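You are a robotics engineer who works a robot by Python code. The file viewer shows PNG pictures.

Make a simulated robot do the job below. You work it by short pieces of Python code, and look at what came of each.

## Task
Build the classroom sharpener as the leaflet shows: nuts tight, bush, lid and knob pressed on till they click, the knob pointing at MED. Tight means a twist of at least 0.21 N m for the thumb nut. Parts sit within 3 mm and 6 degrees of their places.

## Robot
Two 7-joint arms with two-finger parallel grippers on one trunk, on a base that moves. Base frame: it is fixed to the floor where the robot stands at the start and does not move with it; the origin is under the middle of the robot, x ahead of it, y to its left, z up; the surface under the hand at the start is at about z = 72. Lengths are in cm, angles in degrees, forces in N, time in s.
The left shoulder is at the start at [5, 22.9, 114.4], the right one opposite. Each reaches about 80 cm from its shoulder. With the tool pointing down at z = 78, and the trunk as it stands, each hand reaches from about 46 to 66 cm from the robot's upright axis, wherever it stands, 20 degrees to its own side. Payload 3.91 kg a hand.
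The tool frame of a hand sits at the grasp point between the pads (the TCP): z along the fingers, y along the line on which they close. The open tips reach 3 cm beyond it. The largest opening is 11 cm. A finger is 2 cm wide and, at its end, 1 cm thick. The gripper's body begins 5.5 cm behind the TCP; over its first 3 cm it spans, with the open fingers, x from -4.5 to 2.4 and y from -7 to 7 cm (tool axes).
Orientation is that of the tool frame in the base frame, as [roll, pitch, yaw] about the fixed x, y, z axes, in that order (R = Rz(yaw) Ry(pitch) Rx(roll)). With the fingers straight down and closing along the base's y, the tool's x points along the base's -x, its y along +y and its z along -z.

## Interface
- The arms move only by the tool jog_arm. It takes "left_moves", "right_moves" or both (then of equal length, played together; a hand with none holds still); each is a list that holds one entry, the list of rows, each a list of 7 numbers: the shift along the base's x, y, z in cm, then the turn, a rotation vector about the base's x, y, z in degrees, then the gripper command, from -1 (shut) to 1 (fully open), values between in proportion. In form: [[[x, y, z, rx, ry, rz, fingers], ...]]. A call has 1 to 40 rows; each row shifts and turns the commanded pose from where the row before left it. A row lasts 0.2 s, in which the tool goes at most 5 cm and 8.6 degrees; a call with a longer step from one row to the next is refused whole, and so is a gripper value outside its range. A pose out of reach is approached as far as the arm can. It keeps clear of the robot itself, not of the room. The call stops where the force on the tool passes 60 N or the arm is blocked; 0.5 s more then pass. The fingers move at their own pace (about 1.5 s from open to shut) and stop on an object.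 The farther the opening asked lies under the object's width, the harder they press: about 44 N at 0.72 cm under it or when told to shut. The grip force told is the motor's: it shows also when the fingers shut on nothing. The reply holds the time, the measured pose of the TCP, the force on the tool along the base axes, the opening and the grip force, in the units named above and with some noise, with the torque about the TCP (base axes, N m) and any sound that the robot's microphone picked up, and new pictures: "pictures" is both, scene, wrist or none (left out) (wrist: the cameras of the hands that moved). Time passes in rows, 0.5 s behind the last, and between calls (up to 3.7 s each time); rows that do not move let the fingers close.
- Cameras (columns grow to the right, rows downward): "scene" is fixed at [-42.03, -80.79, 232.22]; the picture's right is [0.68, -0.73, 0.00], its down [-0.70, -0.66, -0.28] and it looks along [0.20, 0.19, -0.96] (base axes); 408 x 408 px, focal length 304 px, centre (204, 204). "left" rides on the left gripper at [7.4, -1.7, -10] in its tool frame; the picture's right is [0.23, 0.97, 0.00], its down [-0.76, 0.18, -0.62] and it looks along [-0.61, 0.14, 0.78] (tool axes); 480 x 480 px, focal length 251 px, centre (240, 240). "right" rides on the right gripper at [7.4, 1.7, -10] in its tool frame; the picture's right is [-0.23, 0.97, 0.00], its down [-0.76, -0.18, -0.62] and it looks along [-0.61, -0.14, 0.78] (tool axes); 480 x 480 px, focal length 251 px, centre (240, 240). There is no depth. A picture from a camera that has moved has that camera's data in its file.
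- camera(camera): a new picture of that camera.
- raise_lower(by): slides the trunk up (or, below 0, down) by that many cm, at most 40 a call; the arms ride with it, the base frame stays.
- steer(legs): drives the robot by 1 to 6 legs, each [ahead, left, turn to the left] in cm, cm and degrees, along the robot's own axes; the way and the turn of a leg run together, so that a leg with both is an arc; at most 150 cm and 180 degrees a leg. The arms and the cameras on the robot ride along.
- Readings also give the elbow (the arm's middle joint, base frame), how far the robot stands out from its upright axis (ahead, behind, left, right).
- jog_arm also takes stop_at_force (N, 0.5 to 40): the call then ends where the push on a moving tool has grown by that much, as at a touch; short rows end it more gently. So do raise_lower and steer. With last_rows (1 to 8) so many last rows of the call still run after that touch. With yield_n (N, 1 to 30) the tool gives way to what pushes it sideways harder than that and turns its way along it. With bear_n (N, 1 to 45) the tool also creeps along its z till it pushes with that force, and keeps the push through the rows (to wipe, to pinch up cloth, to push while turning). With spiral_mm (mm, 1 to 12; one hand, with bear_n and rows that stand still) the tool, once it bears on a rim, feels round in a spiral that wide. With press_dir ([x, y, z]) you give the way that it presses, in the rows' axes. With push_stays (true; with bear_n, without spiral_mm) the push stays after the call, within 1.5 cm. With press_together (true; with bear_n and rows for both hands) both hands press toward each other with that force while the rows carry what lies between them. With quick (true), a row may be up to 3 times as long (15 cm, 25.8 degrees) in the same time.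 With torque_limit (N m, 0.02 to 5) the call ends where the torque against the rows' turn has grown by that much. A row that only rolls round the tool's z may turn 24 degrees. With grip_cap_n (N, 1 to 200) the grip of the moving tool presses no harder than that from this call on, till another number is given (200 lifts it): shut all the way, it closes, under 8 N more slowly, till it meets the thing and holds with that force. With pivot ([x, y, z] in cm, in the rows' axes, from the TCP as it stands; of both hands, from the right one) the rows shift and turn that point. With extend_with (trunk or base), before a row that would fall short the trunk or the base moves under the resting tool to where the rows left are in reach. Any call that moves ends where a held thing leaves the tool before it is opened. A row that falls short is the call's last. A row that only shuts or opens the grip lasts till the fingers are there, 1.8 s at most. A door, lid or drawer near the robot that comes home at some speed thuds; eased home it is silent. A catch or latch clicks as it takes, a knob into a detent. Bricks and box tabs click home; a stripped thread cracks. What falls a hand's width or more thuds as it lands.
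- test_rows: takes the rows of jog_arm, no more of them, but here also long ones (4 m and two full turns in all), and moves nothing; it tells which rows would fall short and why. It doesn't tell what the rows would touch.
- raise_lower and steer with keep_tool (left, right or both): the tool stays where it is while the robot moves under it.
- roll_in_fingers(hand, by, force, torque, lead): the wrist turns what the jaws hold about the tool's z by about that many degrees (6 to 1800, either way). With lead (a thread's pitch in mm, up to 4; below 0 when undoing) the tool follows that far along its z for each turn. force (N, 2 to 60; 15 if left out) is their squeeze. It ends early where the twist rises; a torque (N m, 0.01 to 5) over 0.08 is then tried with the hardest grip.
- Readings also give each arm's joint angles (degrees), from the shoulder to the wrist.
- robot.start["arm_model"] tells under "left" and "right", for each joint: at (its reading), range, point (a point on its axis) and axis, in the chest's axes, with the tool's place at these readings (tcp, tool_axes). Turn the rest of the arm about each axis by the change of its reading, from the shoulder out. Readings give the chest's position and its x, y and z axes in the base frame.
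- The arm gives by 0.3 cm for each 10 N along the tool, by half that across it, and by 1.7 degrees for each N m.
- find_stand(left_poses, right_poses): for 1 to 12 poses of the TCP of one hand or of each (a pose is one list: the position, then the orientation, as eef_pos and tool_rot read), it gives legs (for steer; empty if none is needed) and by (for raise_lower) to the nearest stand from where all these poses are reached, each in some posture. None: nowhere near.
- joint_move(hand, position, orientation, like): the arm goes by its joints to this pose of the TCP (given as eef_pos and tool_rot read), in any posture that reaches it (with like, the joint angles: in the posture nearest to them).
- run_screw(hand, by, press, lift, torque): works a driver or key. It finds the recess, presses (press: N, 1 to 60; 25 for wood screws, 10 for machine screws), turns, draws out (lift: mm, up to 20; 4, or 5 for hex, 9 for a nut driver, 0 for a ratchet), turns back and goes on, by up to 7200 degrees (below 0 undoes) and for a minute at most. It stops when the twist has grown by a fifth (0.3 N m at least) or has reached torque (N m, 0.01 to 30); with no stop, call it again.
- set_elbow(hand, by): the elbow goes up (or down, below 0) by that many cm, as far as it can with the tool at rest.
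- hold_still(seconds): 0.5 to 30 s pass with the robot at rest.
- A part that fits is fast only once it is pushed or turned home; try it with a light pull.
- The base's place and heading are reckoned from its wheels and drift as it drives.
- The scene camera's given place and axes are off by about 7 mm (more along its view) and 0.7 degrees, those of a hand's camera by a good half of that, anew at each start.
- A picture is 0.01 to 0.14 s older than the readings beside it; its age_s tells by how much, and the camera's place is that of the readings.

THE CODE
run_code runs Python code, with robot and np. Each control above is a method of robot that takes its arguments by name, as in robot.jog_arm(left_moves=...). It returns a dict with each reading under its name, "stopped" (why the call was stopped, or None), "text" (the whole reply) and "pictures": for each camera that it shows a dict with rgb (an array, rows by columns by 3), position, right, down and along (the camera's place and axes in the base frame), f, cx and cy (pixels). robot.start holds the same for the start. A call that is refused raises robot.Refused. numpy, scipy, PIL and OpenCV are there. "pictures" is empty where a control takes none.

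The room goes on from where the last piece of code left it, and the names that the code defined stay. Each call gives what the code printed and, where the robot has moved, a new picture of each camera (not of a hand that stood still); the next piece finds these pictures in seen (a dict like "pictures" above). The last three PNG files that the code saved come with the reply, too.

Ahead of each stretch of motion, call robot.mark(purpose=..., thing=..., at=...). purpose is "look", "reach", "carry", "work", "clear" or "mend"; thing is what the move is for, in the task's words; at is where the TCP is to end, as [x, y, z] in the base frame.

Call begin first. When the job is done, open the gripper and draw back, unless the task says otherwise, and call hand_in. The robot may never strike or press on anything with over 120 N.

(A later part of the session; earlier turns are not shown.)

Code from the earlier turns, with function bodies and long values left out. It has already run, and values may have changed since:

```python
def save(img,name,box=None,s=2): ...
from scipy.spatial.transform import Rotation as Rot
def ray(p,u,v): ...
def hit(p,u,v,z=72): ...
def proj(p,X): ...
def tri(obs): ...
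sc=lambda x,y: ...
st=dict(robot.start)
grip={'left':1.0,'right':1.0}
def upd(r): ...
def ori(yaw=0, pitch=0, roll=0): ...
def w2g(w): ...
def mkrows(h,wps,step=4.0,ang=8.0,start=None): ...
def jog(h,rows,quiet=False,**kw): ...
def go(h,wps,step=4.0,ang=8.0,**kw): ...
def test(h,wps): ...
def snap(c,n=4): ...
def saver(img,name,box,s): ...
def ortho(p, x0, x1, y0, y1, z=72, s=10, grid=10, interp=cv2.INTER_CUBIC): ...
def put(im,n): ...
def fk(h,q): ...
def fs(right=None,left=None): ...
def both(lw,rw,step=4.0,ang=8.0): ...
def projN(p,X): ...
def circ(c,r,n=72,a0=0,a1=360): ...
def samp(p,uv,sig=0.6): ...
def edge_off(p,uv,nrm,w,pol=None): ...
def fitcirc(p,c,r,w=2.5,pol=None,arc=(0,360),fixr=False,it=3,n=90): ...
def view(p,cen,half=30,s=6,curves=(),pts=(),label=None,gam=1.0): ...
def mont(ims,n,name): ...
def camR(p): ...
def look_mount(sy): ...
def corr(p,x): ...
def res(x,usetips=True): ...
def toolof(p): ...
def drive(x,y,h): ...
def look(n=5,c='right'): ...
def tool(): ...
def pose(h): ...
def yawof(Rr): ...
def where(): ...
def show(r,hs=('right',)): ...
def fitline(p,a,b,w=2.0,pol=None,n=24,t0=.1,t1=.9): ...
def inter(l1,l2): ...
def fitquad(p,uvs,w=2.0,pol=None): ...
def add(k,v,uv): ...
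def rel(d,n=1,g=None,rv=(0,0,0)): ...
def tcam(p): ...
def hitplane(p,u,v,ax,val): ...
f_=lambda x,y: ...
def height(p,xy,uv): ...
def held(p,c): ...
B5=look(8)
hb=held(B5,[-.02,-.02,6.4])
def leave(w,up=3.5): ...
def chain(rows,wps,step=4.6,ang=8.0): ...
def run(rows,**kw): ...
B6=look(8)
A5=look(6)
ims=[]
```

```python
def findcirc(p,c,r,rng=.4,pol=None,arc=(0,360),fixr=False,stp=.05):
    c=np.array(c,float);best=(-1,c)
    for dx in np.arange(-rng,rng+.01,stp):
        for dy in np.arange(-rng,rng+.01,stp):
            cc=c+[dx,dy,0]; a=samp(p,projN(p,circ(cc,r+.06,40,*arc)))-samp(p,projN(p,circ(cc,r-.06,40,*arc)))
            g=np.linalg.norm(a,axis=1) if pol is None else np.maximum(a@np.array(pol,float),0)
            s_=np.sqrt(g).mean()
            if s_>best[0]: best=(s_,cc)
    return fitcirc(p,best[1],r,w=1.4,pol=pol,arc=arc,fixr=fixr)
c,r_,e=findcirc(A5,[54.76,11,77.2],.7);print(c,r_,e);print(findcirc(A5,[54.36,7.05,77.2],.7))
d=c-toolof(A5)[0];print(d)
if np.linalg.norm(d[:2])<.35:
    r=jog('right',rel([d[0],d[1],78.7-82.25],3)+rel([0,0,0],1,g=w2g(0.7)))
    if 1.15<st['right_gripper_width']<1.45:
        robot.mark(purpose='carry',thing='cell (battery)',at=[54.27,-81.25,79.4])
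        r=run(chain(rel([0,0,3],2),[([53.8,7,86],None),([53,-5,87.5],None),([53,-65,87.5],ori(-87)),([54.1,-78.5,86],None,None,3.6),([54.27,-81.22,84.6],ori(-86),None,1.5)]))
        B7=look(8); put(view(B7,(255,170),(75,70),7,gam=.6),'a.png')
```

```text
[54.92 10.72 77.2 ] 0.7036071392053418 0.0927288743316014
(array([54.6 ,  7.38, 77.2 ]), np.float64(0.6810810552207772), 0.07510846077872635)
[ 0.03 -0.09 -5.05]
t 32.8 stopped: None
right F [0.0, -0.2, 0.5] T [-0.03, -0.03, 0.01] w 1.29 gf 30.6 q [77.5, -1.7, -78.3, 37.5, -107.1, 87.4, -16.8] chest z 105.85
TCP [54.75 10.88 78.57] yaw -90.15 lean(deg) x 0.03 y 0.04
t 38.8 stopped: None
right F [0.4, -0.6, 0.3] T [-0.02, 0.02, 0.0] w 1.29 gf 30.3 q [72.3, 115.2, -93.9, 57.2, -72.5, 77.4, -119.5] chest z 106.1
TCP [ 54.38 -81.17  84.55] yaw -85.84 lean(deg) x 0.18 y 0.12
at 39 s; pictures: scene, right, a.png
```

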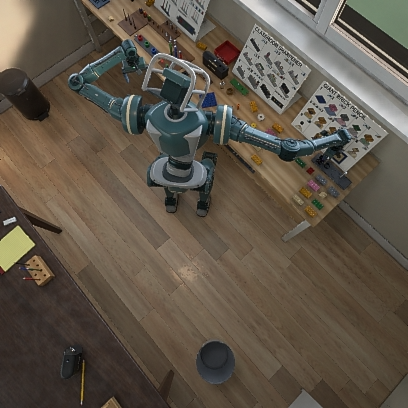

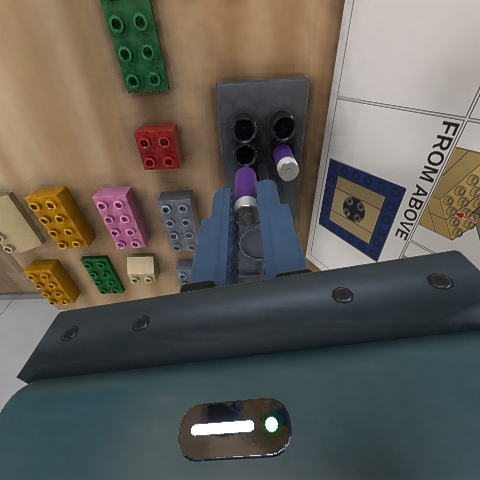

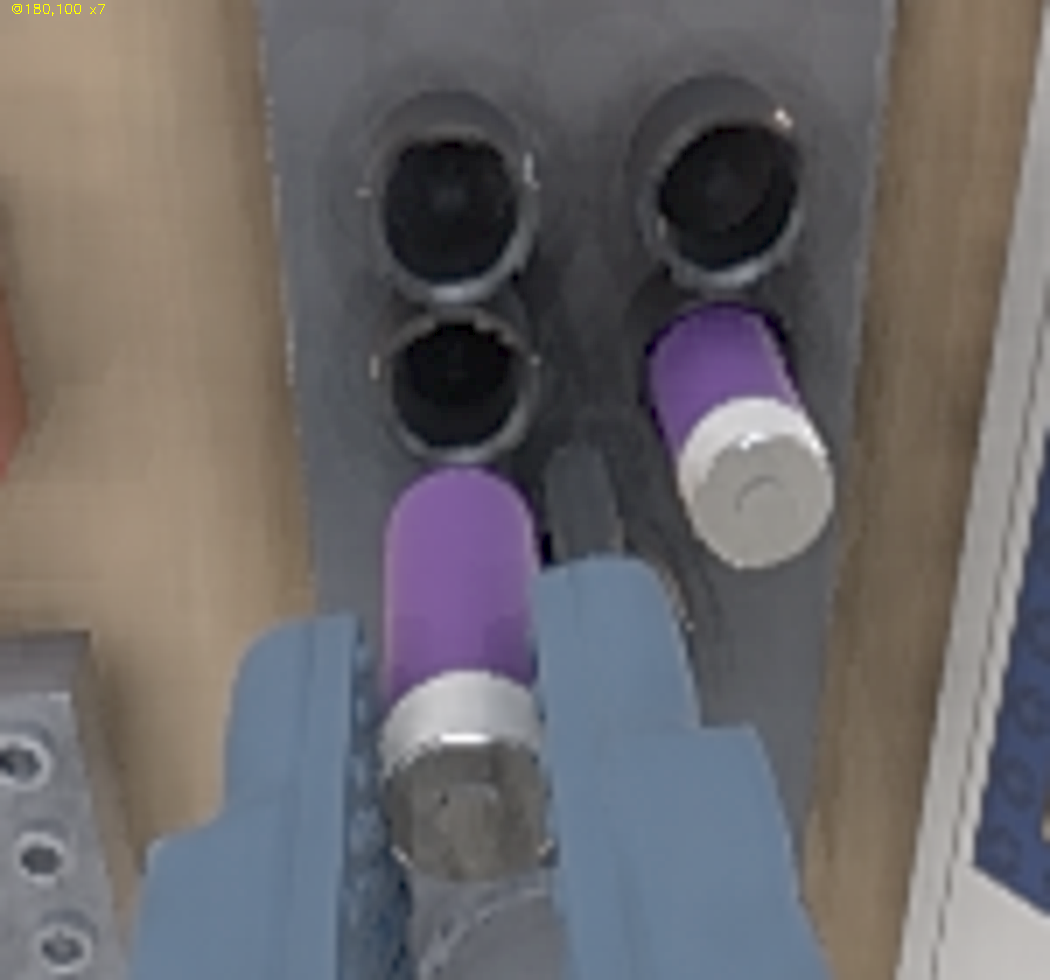

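```python
SOCK={'n1':np.array([54.45,-79.29]),'f1':np.array([57.52,-79.59]),'f2':np.array([57.32,-81.54]),'n2':np.array([54.25,-81.23])}
ZR=74.1
def cell_aim(p,tgt,vis,zb=6.35):
    T=tcam(p); cb,r_,e=findcirc(T,[0,0,zb],.72,rng=.25,arc=(-75,75),pol=[1,-.6,1] if False else None,fixr=True)
    offs=[];ims=[view(T,cb,22,7,[circ(cb,.72,30)],gam=.6)]
    for k in vis:
        c,r2,e2=findcirc(p,[*SOCK[k],ZR],.77,rng=.35,pol=[1,1,1]);offs.append(c[:2]-SOCK[k]);print(k,c,round(r2,3),round(e2,2))
        ims.append(view(p,c,22,7,[circ(c,r2,30)],gam=.5))
    t=SOCK[tgt]+np.mean(offs,0);hb=held(p,cb);d=t-hb[:2]
    print('in hand',cb,'bottom',hb,'target',t,'d',d); mont(ims,4,'a.png'); return d,hb
d,hb=cell_aim(B7,'n2',['n1','f1','n2'])
if np.linalg.norm(d)<.4:
    r=jog('right',rel([d[0],d[1],-2.6],2)+rel([0,0,-0.8],2))
    B8=look(8); d,hb=cell_aim(B8,'n2',['n1','f1']); put(view(B8,(255,170),(60,55),8,gam=.6),'b.png')
```

```text
n1 [ 54.64 -79.28  74.1 ] 0.773 0.18
f1 [ 57.7 -79.6  74.1] 0.765 0.18
n2 [ 54.43 -81.21  74.1 ] 0.76 0.07
in hand [-0.1  -0.02  6.35] bottom [ 54.39 -81.26  78.2 ] target [ 54.43 -81.22] d [0.04 0.04]
t 39.9 stopped: None
right F [0.1, -0.1, -0.1] T [-0.01, 0.02, 0.0] w 1.29 gf 31.0 q [75.5, 113.7, -101.0, 56.2, -71.0, 73.3, -120.2] chest z 105.85
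TCP [ 54.43 -81.46  81.16] yaw -85.84 lean(deg) x 0.09 y 0.09
n1 [ 54.74 -79.49  74.1 ] 0.785 0.19
f1 [ 57.8  -79.81  74.1 ] 0.783 0.25
in hand [-0.09 -0.02  6.35] bottom [ 54.42 -81.54  74.81] target [ 54.53 -81.44] d [0.11 0.1 ]
at 40 s; pictures: scene, right, a.png, b.png
```

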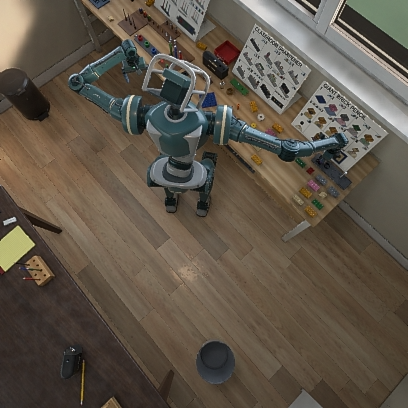

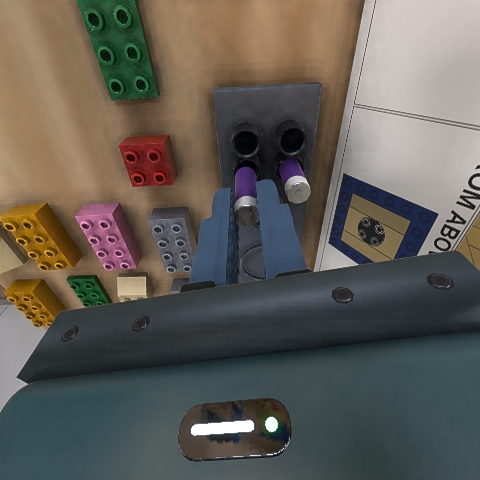

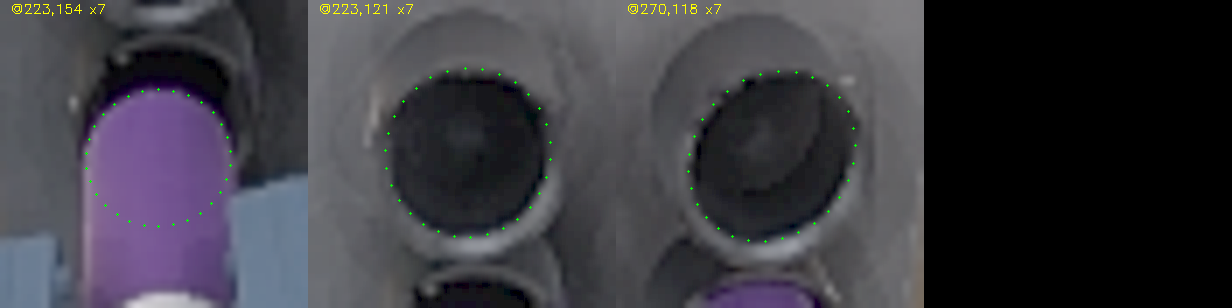

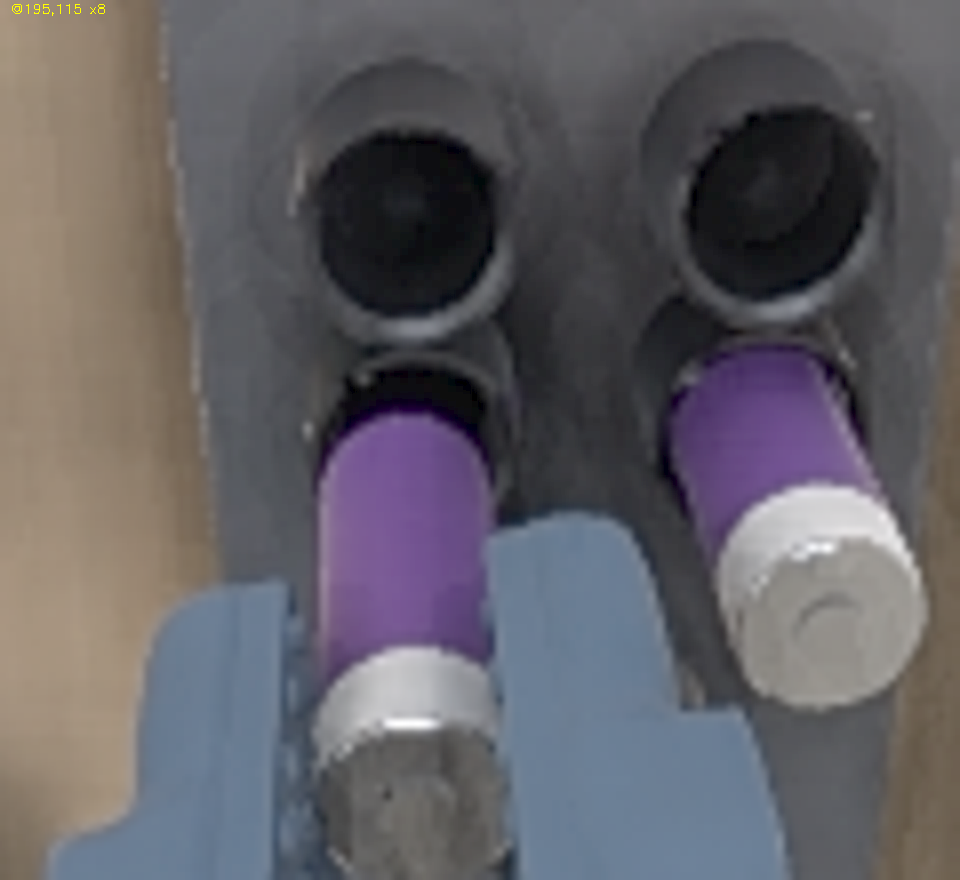

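```python
robot.mark(purpose='work',thing='cell (battery)',at=[54.4,-81.3,79.3])
r=jog('right',rel([0.10,0.08,-0.25],1)+rel([0,0,-2.1],9),stop_at_force=5)
print(st['right_eef_pos'])
B9=look(6);put(view(B9,(255,180),(60,55),8,gam=.6),'b.png')
```

```text
t 42.5 stopped: stopped in row 10 (right hand): the force on the tool changed by as much as was asked; the commanded pose now lies on the row's line, as far along as the tool got
right F [-0.8, -0.7, 0.9] T [-0.02, -0.01, -0.03] w 1.29 gf 30.3 q [76.8, 112.2, -105.8, 55.0, -68.9, 70.3, -120.8] chest z 105.84
  > stopped in row 10 (right hand): the force on the tool changed by as much as was asked; the commanded pose now lies on the row's line, as far along as the tool got
TCP [ 54.43 -81.16  79.16] yaw -85.87 lean(deg) x 0.13 y 0.04
[54.38, -81.18, 79.3]
at 43 s; pictures: scene, right, b.png
```

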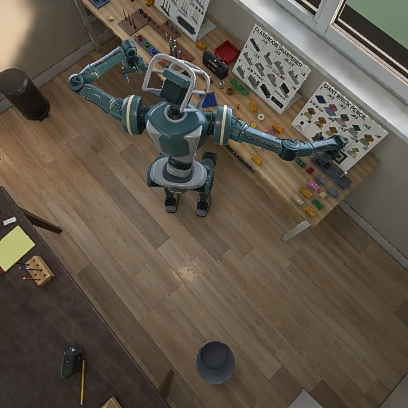

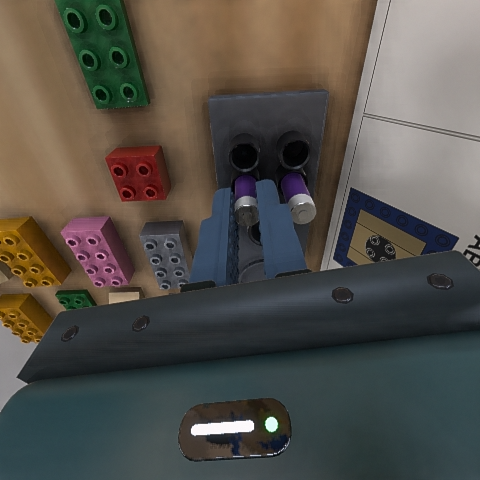

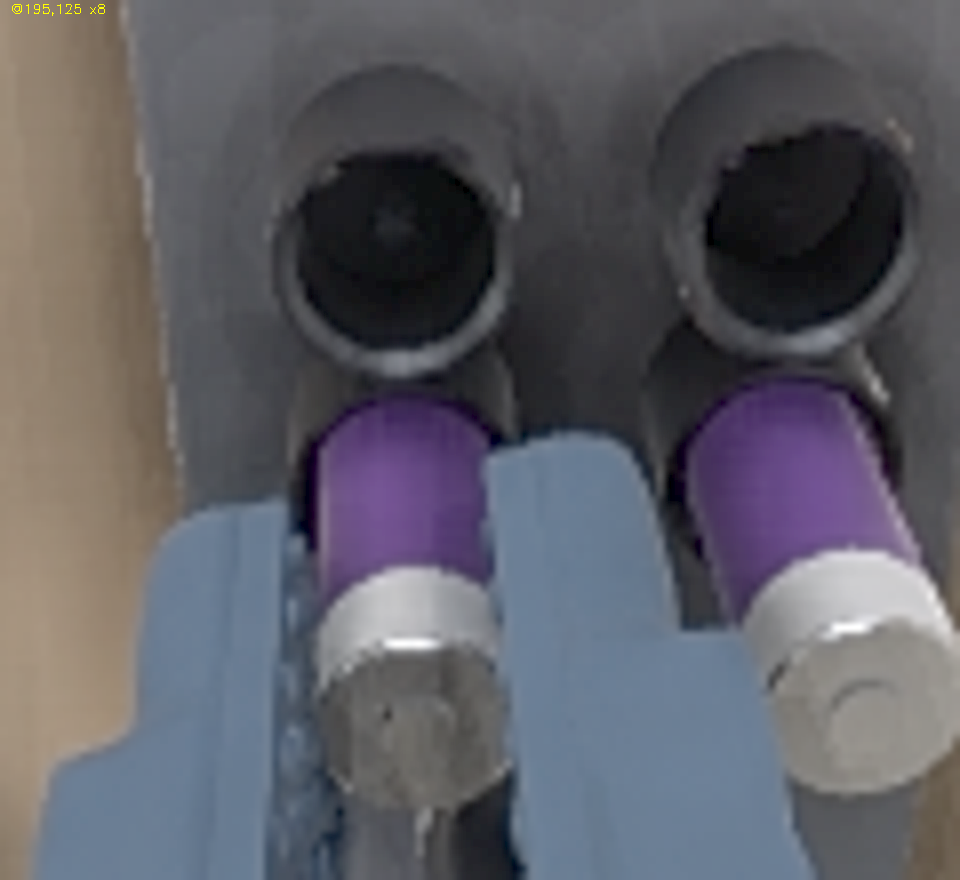

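```python
def cell_fetch(b):
    robot.mark(purpose='clear',thing='cell (battery)',at=list(map(float,tool()[0]+[0,0,4])))
    r=jog('right',leave(1.9,3.6),quiet=True)
    robot.mark(purpose='reach',thing='cell (battery)',at=[b[0],b[1],78.65])
    r=run(chain([],[([54,-68,85.5],ori(-90),w2g(3.4)),([53,b[1]-12,85.5],ori(-90)),([b[0]-.2,b[1]-3,83.8],None,None,3.5),([b[0],b[1],82.3],None,None,1.8)]))
    A=look(6); c,r_,e=findcirc(A,[b[0],b[1],77.2],.7,rng=.3); d=c-toolof(A)[0]; print(c,r_,e,d)
    put(view(A,c,40,6,[circ(c,r_,30)]),'a.png'); return d
d=cell_fetch([54.45,6.85])
```

```text
t 48.8 stopped: None
right F [0.3, 0.4, -0.1] T [0.01, 0.0, -0.01] w 3.38 gf 0.0 q [77.6, 9.3, -74.8, 56.7, -107.2, 93.7, -10.0] chest z 105.96
TCP [54.86  7.06 82.34] yaw -89.96 lean(deg) x -0.24 y 0.38
[54.56  6.79 77.2 ] 0.7028278048715838 0.16442484908825405 [-0.31 -0.26 -5.14]
at 49 s; pictures: scene, right, a.png
```

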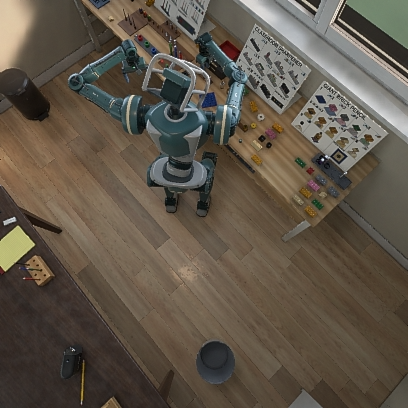

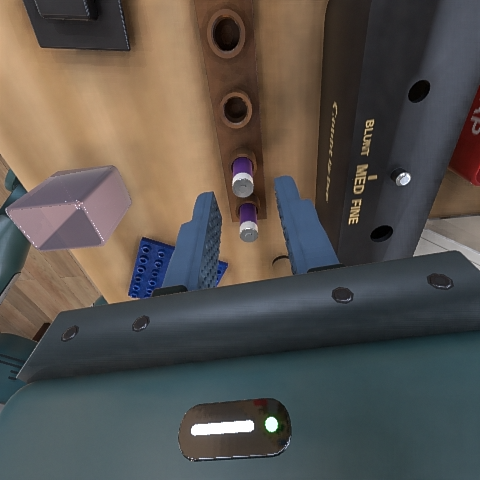

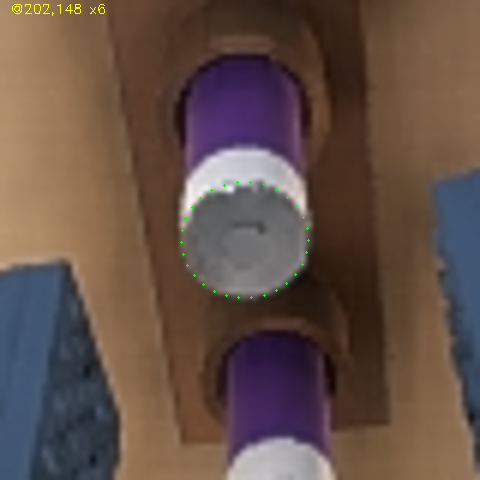

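```python
LOG=[]
_jog=jog
def jog(h,rows,quiet=False,**kw):
    a=(tool()[0]+np.array(st['right_eef_pos']))/2; r=_jog(h,rows,quiet,**kw); b=(tool()[0]+np.array(st['right_eef_pos']))/2
    LOG.append((a,np.array(rows)[:,:3].sum(0),b,r['stopped'])); return r
def cell_take(d,tgt,vis,yaw):
    r=jog('right',rel([d[0],d[1],d[2]+1.45],3)+rel([0,0,0],1,g=w2g(0.7)))
    if not 1.15<st['right_gripper_width']<1.45: return
    p0=tool()[0]; t=SOCK[tgt]+[.1,-.05]
    robot.mark(purpose='carry',thing='cell (battery)',at=[t[0],t[1],79.3])
    r=run(chain(rel([0,0,3],2),[(p0+[-.6,-4,7.2],None),([53.5,-12,87],None),([t[0]-1,-66,87],ori(yaw)),([t[0],t[1]+2.5,84.5],None,None,3.6),([t[0],t[1],82.6],None,None,1.6),([t[0],t[1],81.9],None,None,1)]))
    Bx=look(8); put(view(Bx,(245,170),(70,60),7,gam=.6),'b.png'); return Bx
B10=cell_take(d,'f1',['n1'],-96)
d,hb=cell_aim(B10,'f1',['n1'])
```

```text
t 50.8 stopped: None
right F [0.3, -0.5, 0.1] T [0.01, 0.01, -0.01] w 1.27 gf 30.4 q [74.3, 9.5, -76.3, 56.4, -108.6, 90.1, -10.1] chest z 105.96
TCP [54.46  6.76 78.67] yaw -90.14 lean(deg) x -0.24 y 0.39
t 56.7 stopped: None
right F [-0.9, -0.8, -0.5] T [0.0, 0.02, -0.02] w 1.27 gf 30.6 q [69.6, 108.9, -95.9, 53.3, -69.2, 73.9, -108.1] chest z 105.86
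TCP [ 57.6  -79.5   81.95] yaw -95.97 lean(deg) x 0.33 y -0.07
n1 [ 54.51 -79.31  74.1 ] 0.769 0.09
in hand [-0.07 -0.03  6.35] bottom [ 57.6  -79.57  75.6 ] target [ 57.58 -79.61] d [-0.02 -0.03]
at 57 s; pictures: scene, right, b.png, a.png
```

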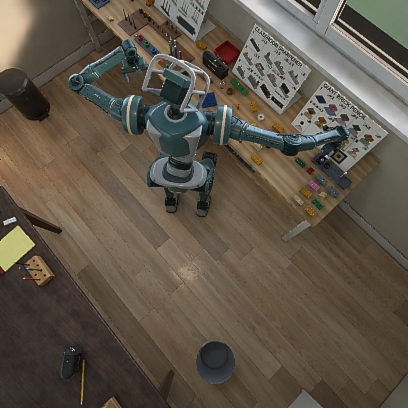

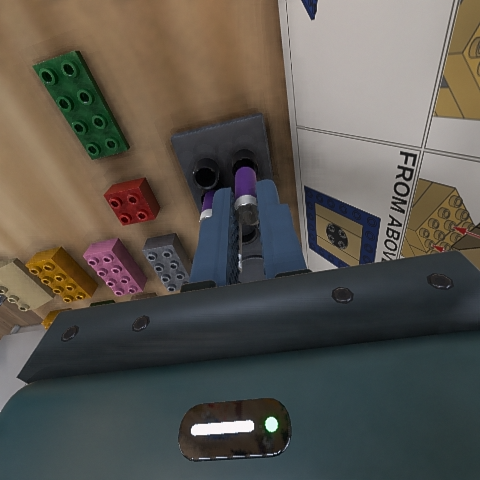

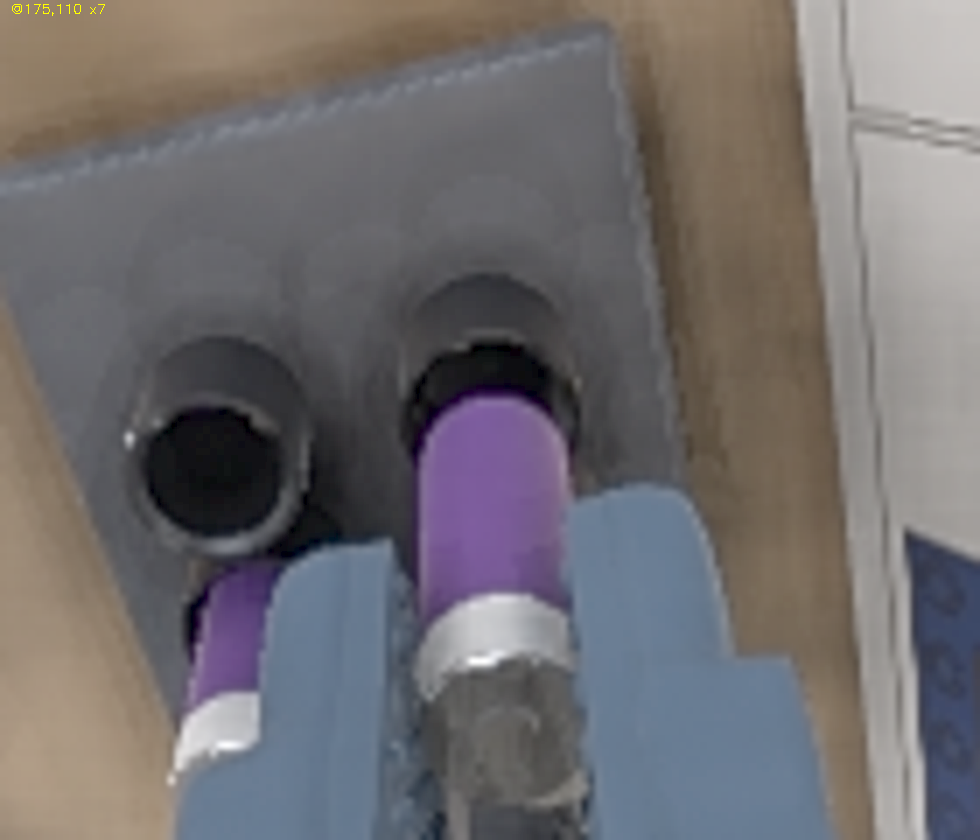

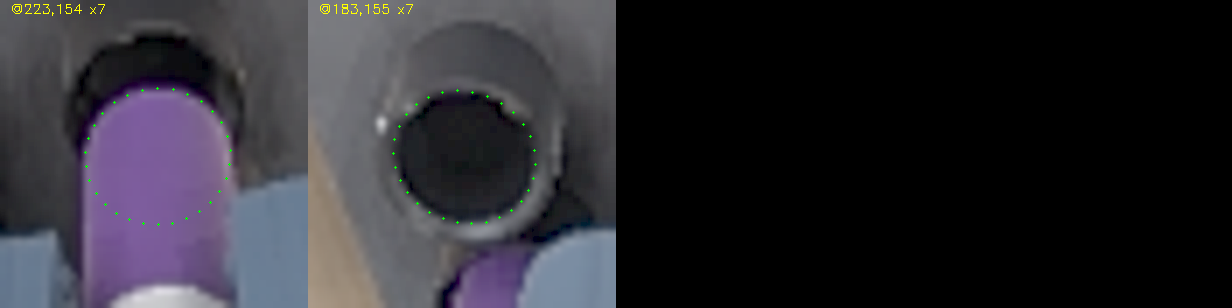

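```python
robot.mark(purpose='work',thing='cell (battery)',at=[57.58,-79.6,79.3])
r=jog('right',rel([d[0],d[1],-1.0],2)+rel([0,0,-2.15],9),stop_at_force=5)
print(st['right_eef_pos'])
B9=look(6);put(view(B9,(245,180),(60,55),8,gam=.6),'b.png')
```

```text
t 59.4 stopped: stopped in row 11 (right hand): the force on the tool changed by as much as was asked; the commanded pose now lies on the row's line, as far along as the tool got
right F [0.7, 0.3, 0.2] T [-0.01, -0.01, -0.01] w 1.27 gf 31.2 q [70.6, 107.1, -102.2, 52.1, -65.5, 69.7, -109.3] chest z 105.85
  > stopped in row 11 (right hand): the force on the tool changed by as much as was asked; the commanded pose now lies on the row's line, as far along as the tool got
TCP [ 57.61 -79.55  79.4 ] yaw -95.88 lean(deg) x 0.24 y -0.10
[57.69, -79.54, 79.42]
at 59 s; pictures: scene, right, b.png
```

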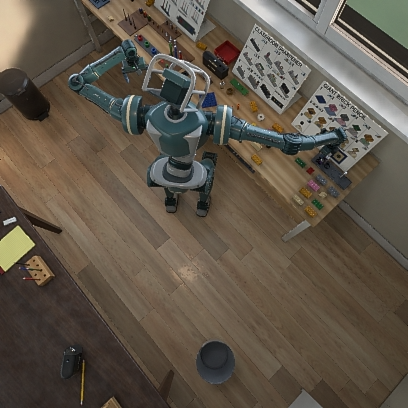

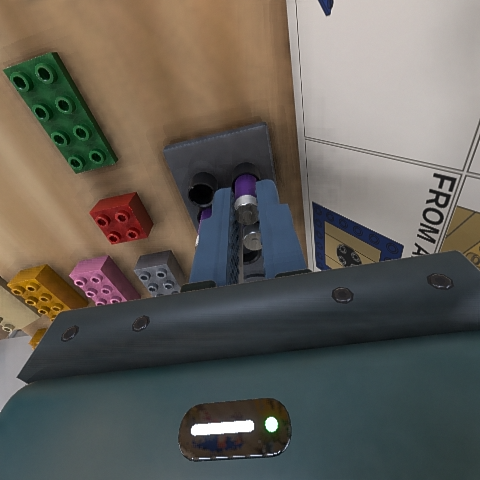

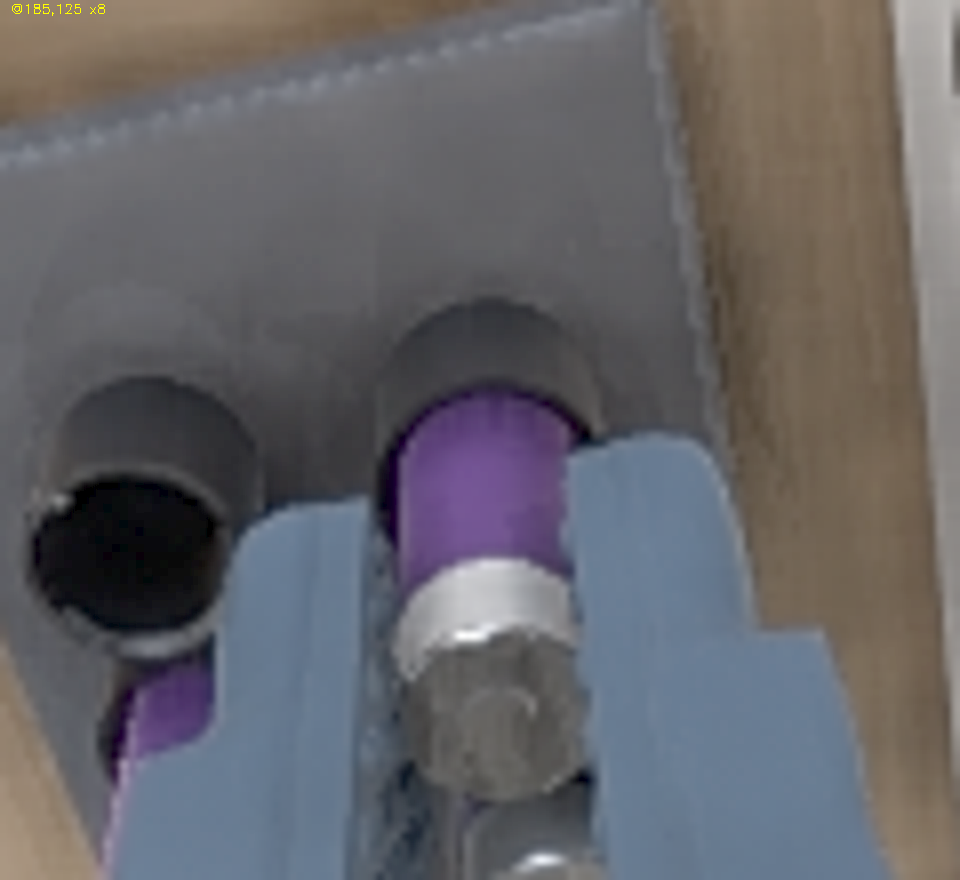

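```python
d=cell_fetch([54.05,2.8])
for l in LOG: print(l[0],l[1],'err',l[2]-l[0]-l[1],l[3] is not None)
```

```text
t 65.4 stopped: None
right F [0.6, -0.4, -0.1] T [-0.01, -0.01, -0.02] w 3.37 gf 0.0 q [73.8, 18.1, -71.4, 71.3, -108.8, 97.5, -5.4] chest z 106.04
TCP [54.11  2.64 82.51] yaw -90.33 lean(deg) x -0.13 y -0.04
[54.1   3.12 77.2 ] 0.6862336524400326 0.15218668259383908 [-0.02  0.48 -5.31]
[54.77  7.08 82.35] [-0.31 -0.26 -3.69] err [ 0.03 -0.05 -0.02] False
[54.5   6.77 78.64] [  3.16 -86.4    3.23] err [-0.02  0.19  0.08] False
[ 57.64 -79.45  81.95] [-0.02 -0.03 -3.15] err [ 0.03 -0.07  0.61] True
[ 57.65 -79.55  79.41] [0.  0.  3.6] err [-0.06 -0.   -0.26] False
[ 57.59 -79.55  82.75] [-3.46 82.36 -0.41] err [ 0.04 -0.08  0.14] False
at 65 s; pictures: scene, right, a.png
```

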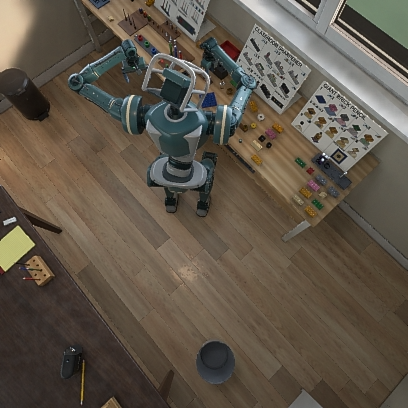

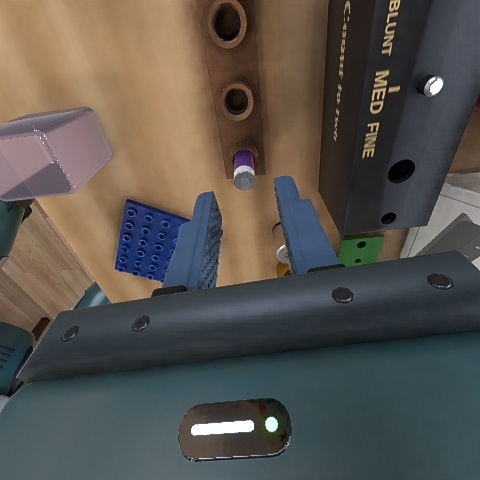

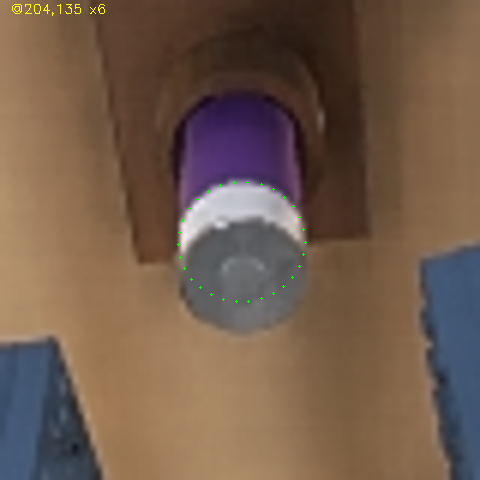

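```python
A6=look(8)
c,r_,e=fitcirc(A6,hit(A6,204+243/6,135+273/6,77.2),.7,w=1.3); d=c-toolof(A6)[0]; print(c,r_,e,d)
put(view(A6,(400,100),(75,130),5,gam=.7),'c.png')
if np.linalg.norm(d[:2])<.3:
    B11=cell_take(d,'n1',[],-96)
    T=tcam(B11); cb,r_,e=findcirc(T,[0,0,6.35],.72,rng=.25,arc=(-75,75),fixr=True); hb=held(B11,cb)
    c,r2,e2=findcirc(B11,[*SOCK['n1'],ZR],.77,rng=.35,pol=[1,1,1],arc=(0,170),fixr=True)
    c3,r3,e3=findcirc(B11,[*SOCK['n1'],ZR-1.2],.97,rng=.35,pol=[1,1,1],arc=(20,150),fixr=True)
    print(cb,hb,c,e2,c3,e3); d=c[:2]-hb[:2]; print(d)
    put(view(B11,c,30,10,[circ(c,.77,30),circ(c3,.97,30)],gam=.5),'a.png')
```

```text
[54.02  2.73 77.2 ] 0.6960052229994627 0.20758204686303844 [-0.1   0.08 -5.31]
t 67.5 stopped: None
right F [-0.1, 0.0, 0.3] T [0.01, -0.03, 0.0] w 1.25 gf 31.0 q [70.7, 17.5, -73.1, 69.5, -110.8, 93.4, -6.3] chest z 106.04
TCP [54.07  2.89 78.64] yaw -90.24 lean(deg) x -0.18 y 0.06
t 73.1 stopped: None
right F [-0.3, 0.3, -1.1] T [0.0, 0.01, 0.01] w 1.25 gf 30.5 q [72.4, 115.9, -98.0, 62.9, -72.0, 72.4, -105.7] chest z 105.96
TCP [ 54.42 -79.5   81.82] yaw -95.80 lean(deg) x 0.14 y -0.27
[-0.03 -0.04  6.35] [ 54.39 -79.55  75.47] [ 54.71 -79.37  74.1 ] 0.3399084854810729 [ 54.73 -79.3   72.9 ] 0.08101635012423863
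[0.32 0.18]
at 73 s; pictures: scene, right, c.png, b.png, a.png
```

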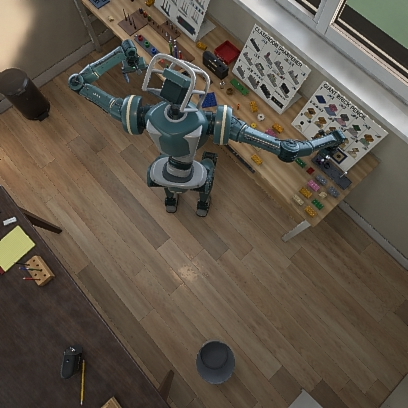

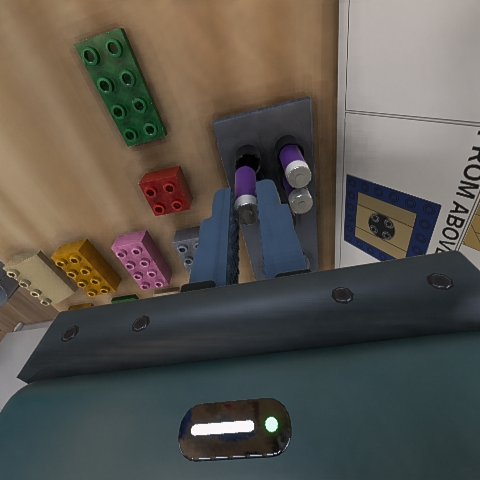

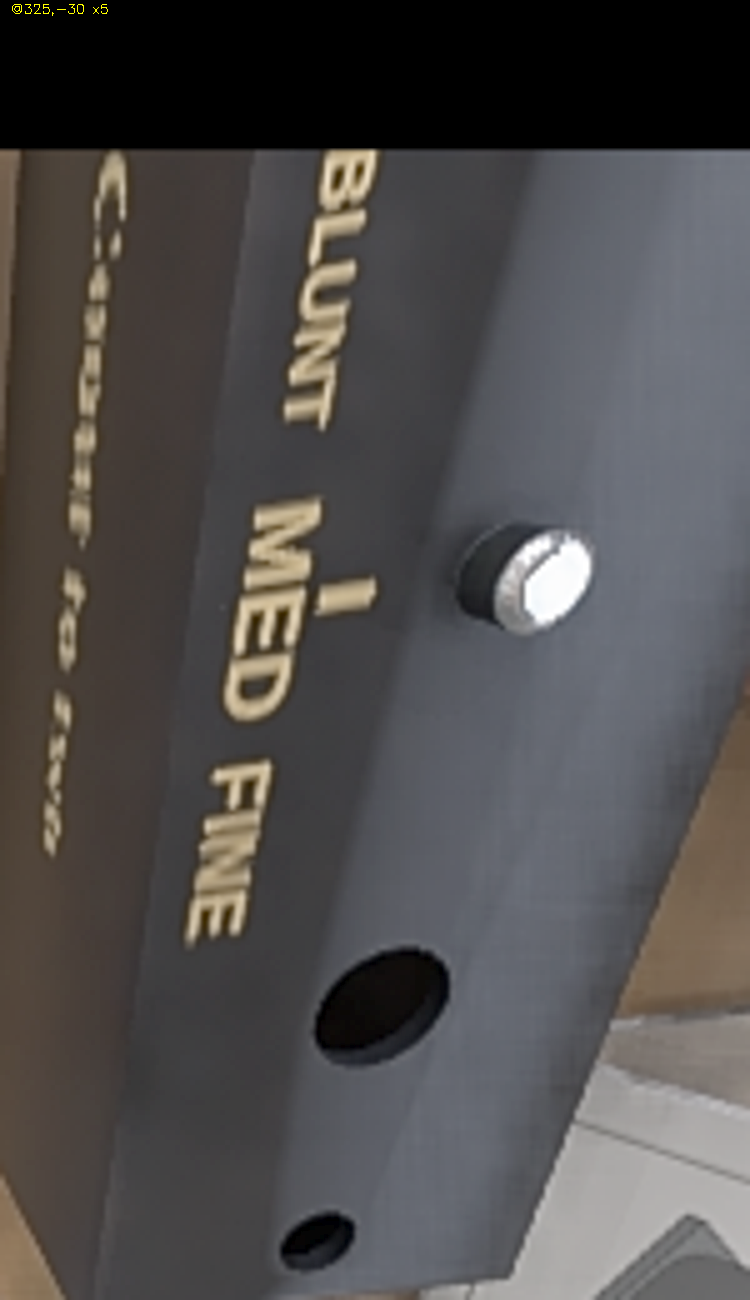

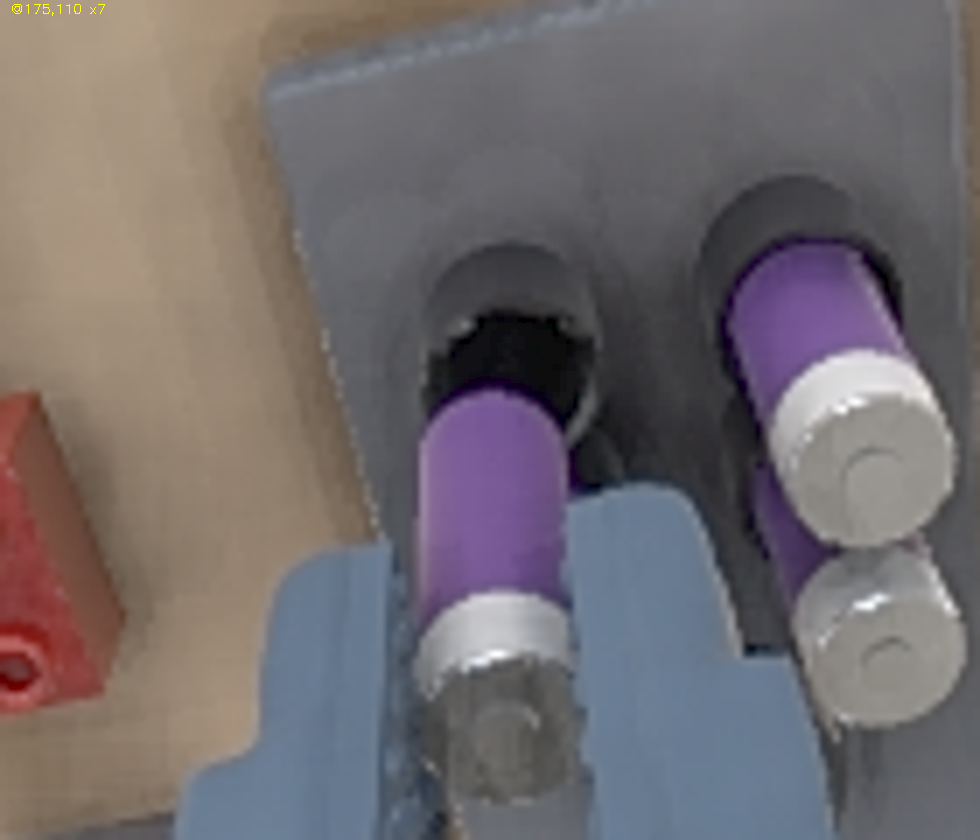

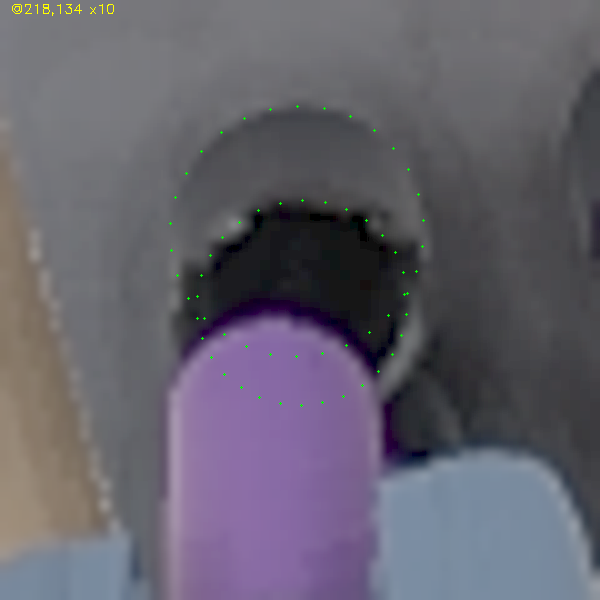

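```python
robot.mark(purpose='work',thing='cell (battery)',at=[54.6,-79.3,79.3])
r=jog('right',rel([0.32,0.18,-0.45],1)+rel([0,0,-0.45],1)+rel([0,0,-2.15],9),stop_at_force=5)
print(st['right_eef_pos'])
B9=look(6);put(view(B9,(255,180),(60,55),8,gam=.6),'b.png')
```

```text
t 75.7 stopped: stopped in row 10 (right hand): the force on the tool changed by as much as was asked; the commanded pose now lies on the row's line, as far along as the tool got
right F [0.5, -0.2, -0.1] T [-0.03, -0.02, -0.01] w 1.25 gf 31.0 q [73.8, 113.6, -103.4, 61.0, -69.7, 68.9, -106.6] chest z 105.96
  > stopped in row 10 (right hand): the force on the tool changed by as much as was asked; the commanded pose now lies on the row's line, as far along as the tool got
TCP [ 54.66 -79.33  79.35] yaw -95.79 lean(deg) x 0.19 y -0.12
[54.68, -79.15, 79.37]
at 76 s; pictures: scene, right, b.png
```

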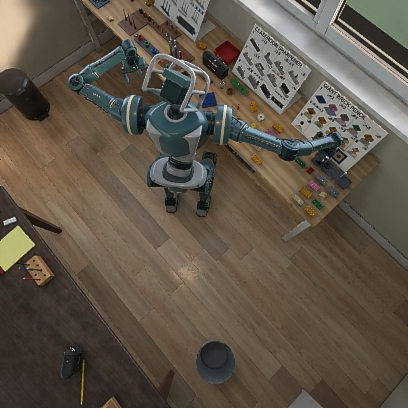

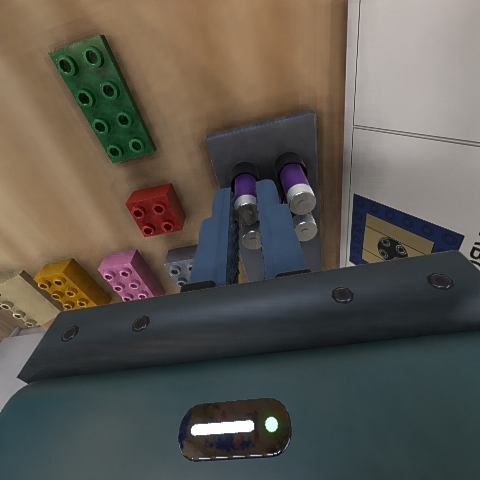

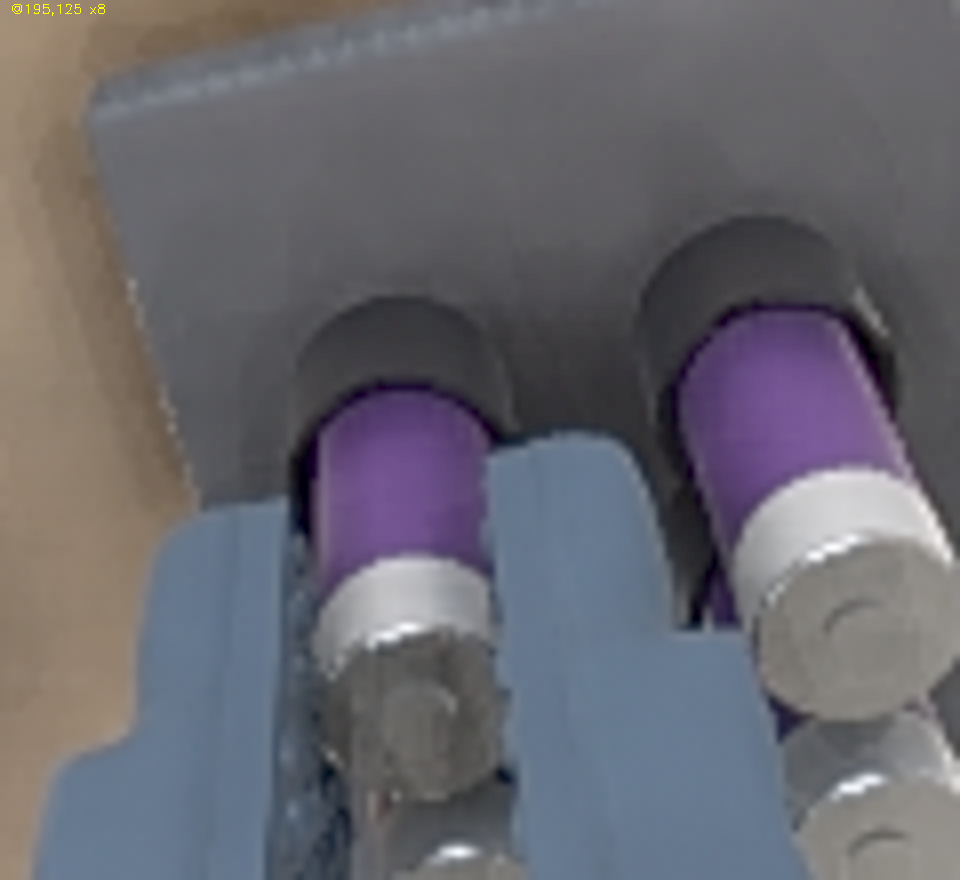

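```python
def clear(w,up,thing):
    robot.mark(purpose='clear',thing=thing,at=list(map(float,tool()[0]+[0,0,up])))
    return jog('right',leave(w,up),quiet=True)
clear(1.9,3.6,'cell (battery)')
B12=look(6); put(view(B12,(255,190),(70,70),7,gam=.6),'b.png')
robot.mark(purpose='reach',thing='motor',at=[56.3,-5.9,77])
b=[56.3,-5.9]
r=run(chain([],[([54,-68,85.5],ori(-94),w2g(4.4)),([55,b[1]-12,85],ori(-94)),([b[0]-.2,b[1]-3,83.3],None,None,3.5),([b[0],b[1],81.8],None,None,1.8)]))
M1=look(6); save(M1['rgb'],'a.png',(130,60,430,290),5)
```

```text
t 81.2 stopped: None
right F [-0.7, 0.4, 0.1] T [-0.01, 0.02, 0.03] w 4.37 gf 0.0 q [71.0, 33.6, -71.1, 85.9, -106.5, 97.2, -2.3] chest z 106.2
TCP [56.34 -5.75 82.02] yaw -94.25 lean(deg) x 0.21 y -0.42
at 81 s; pictures: scene, right, b.png, a.png
```

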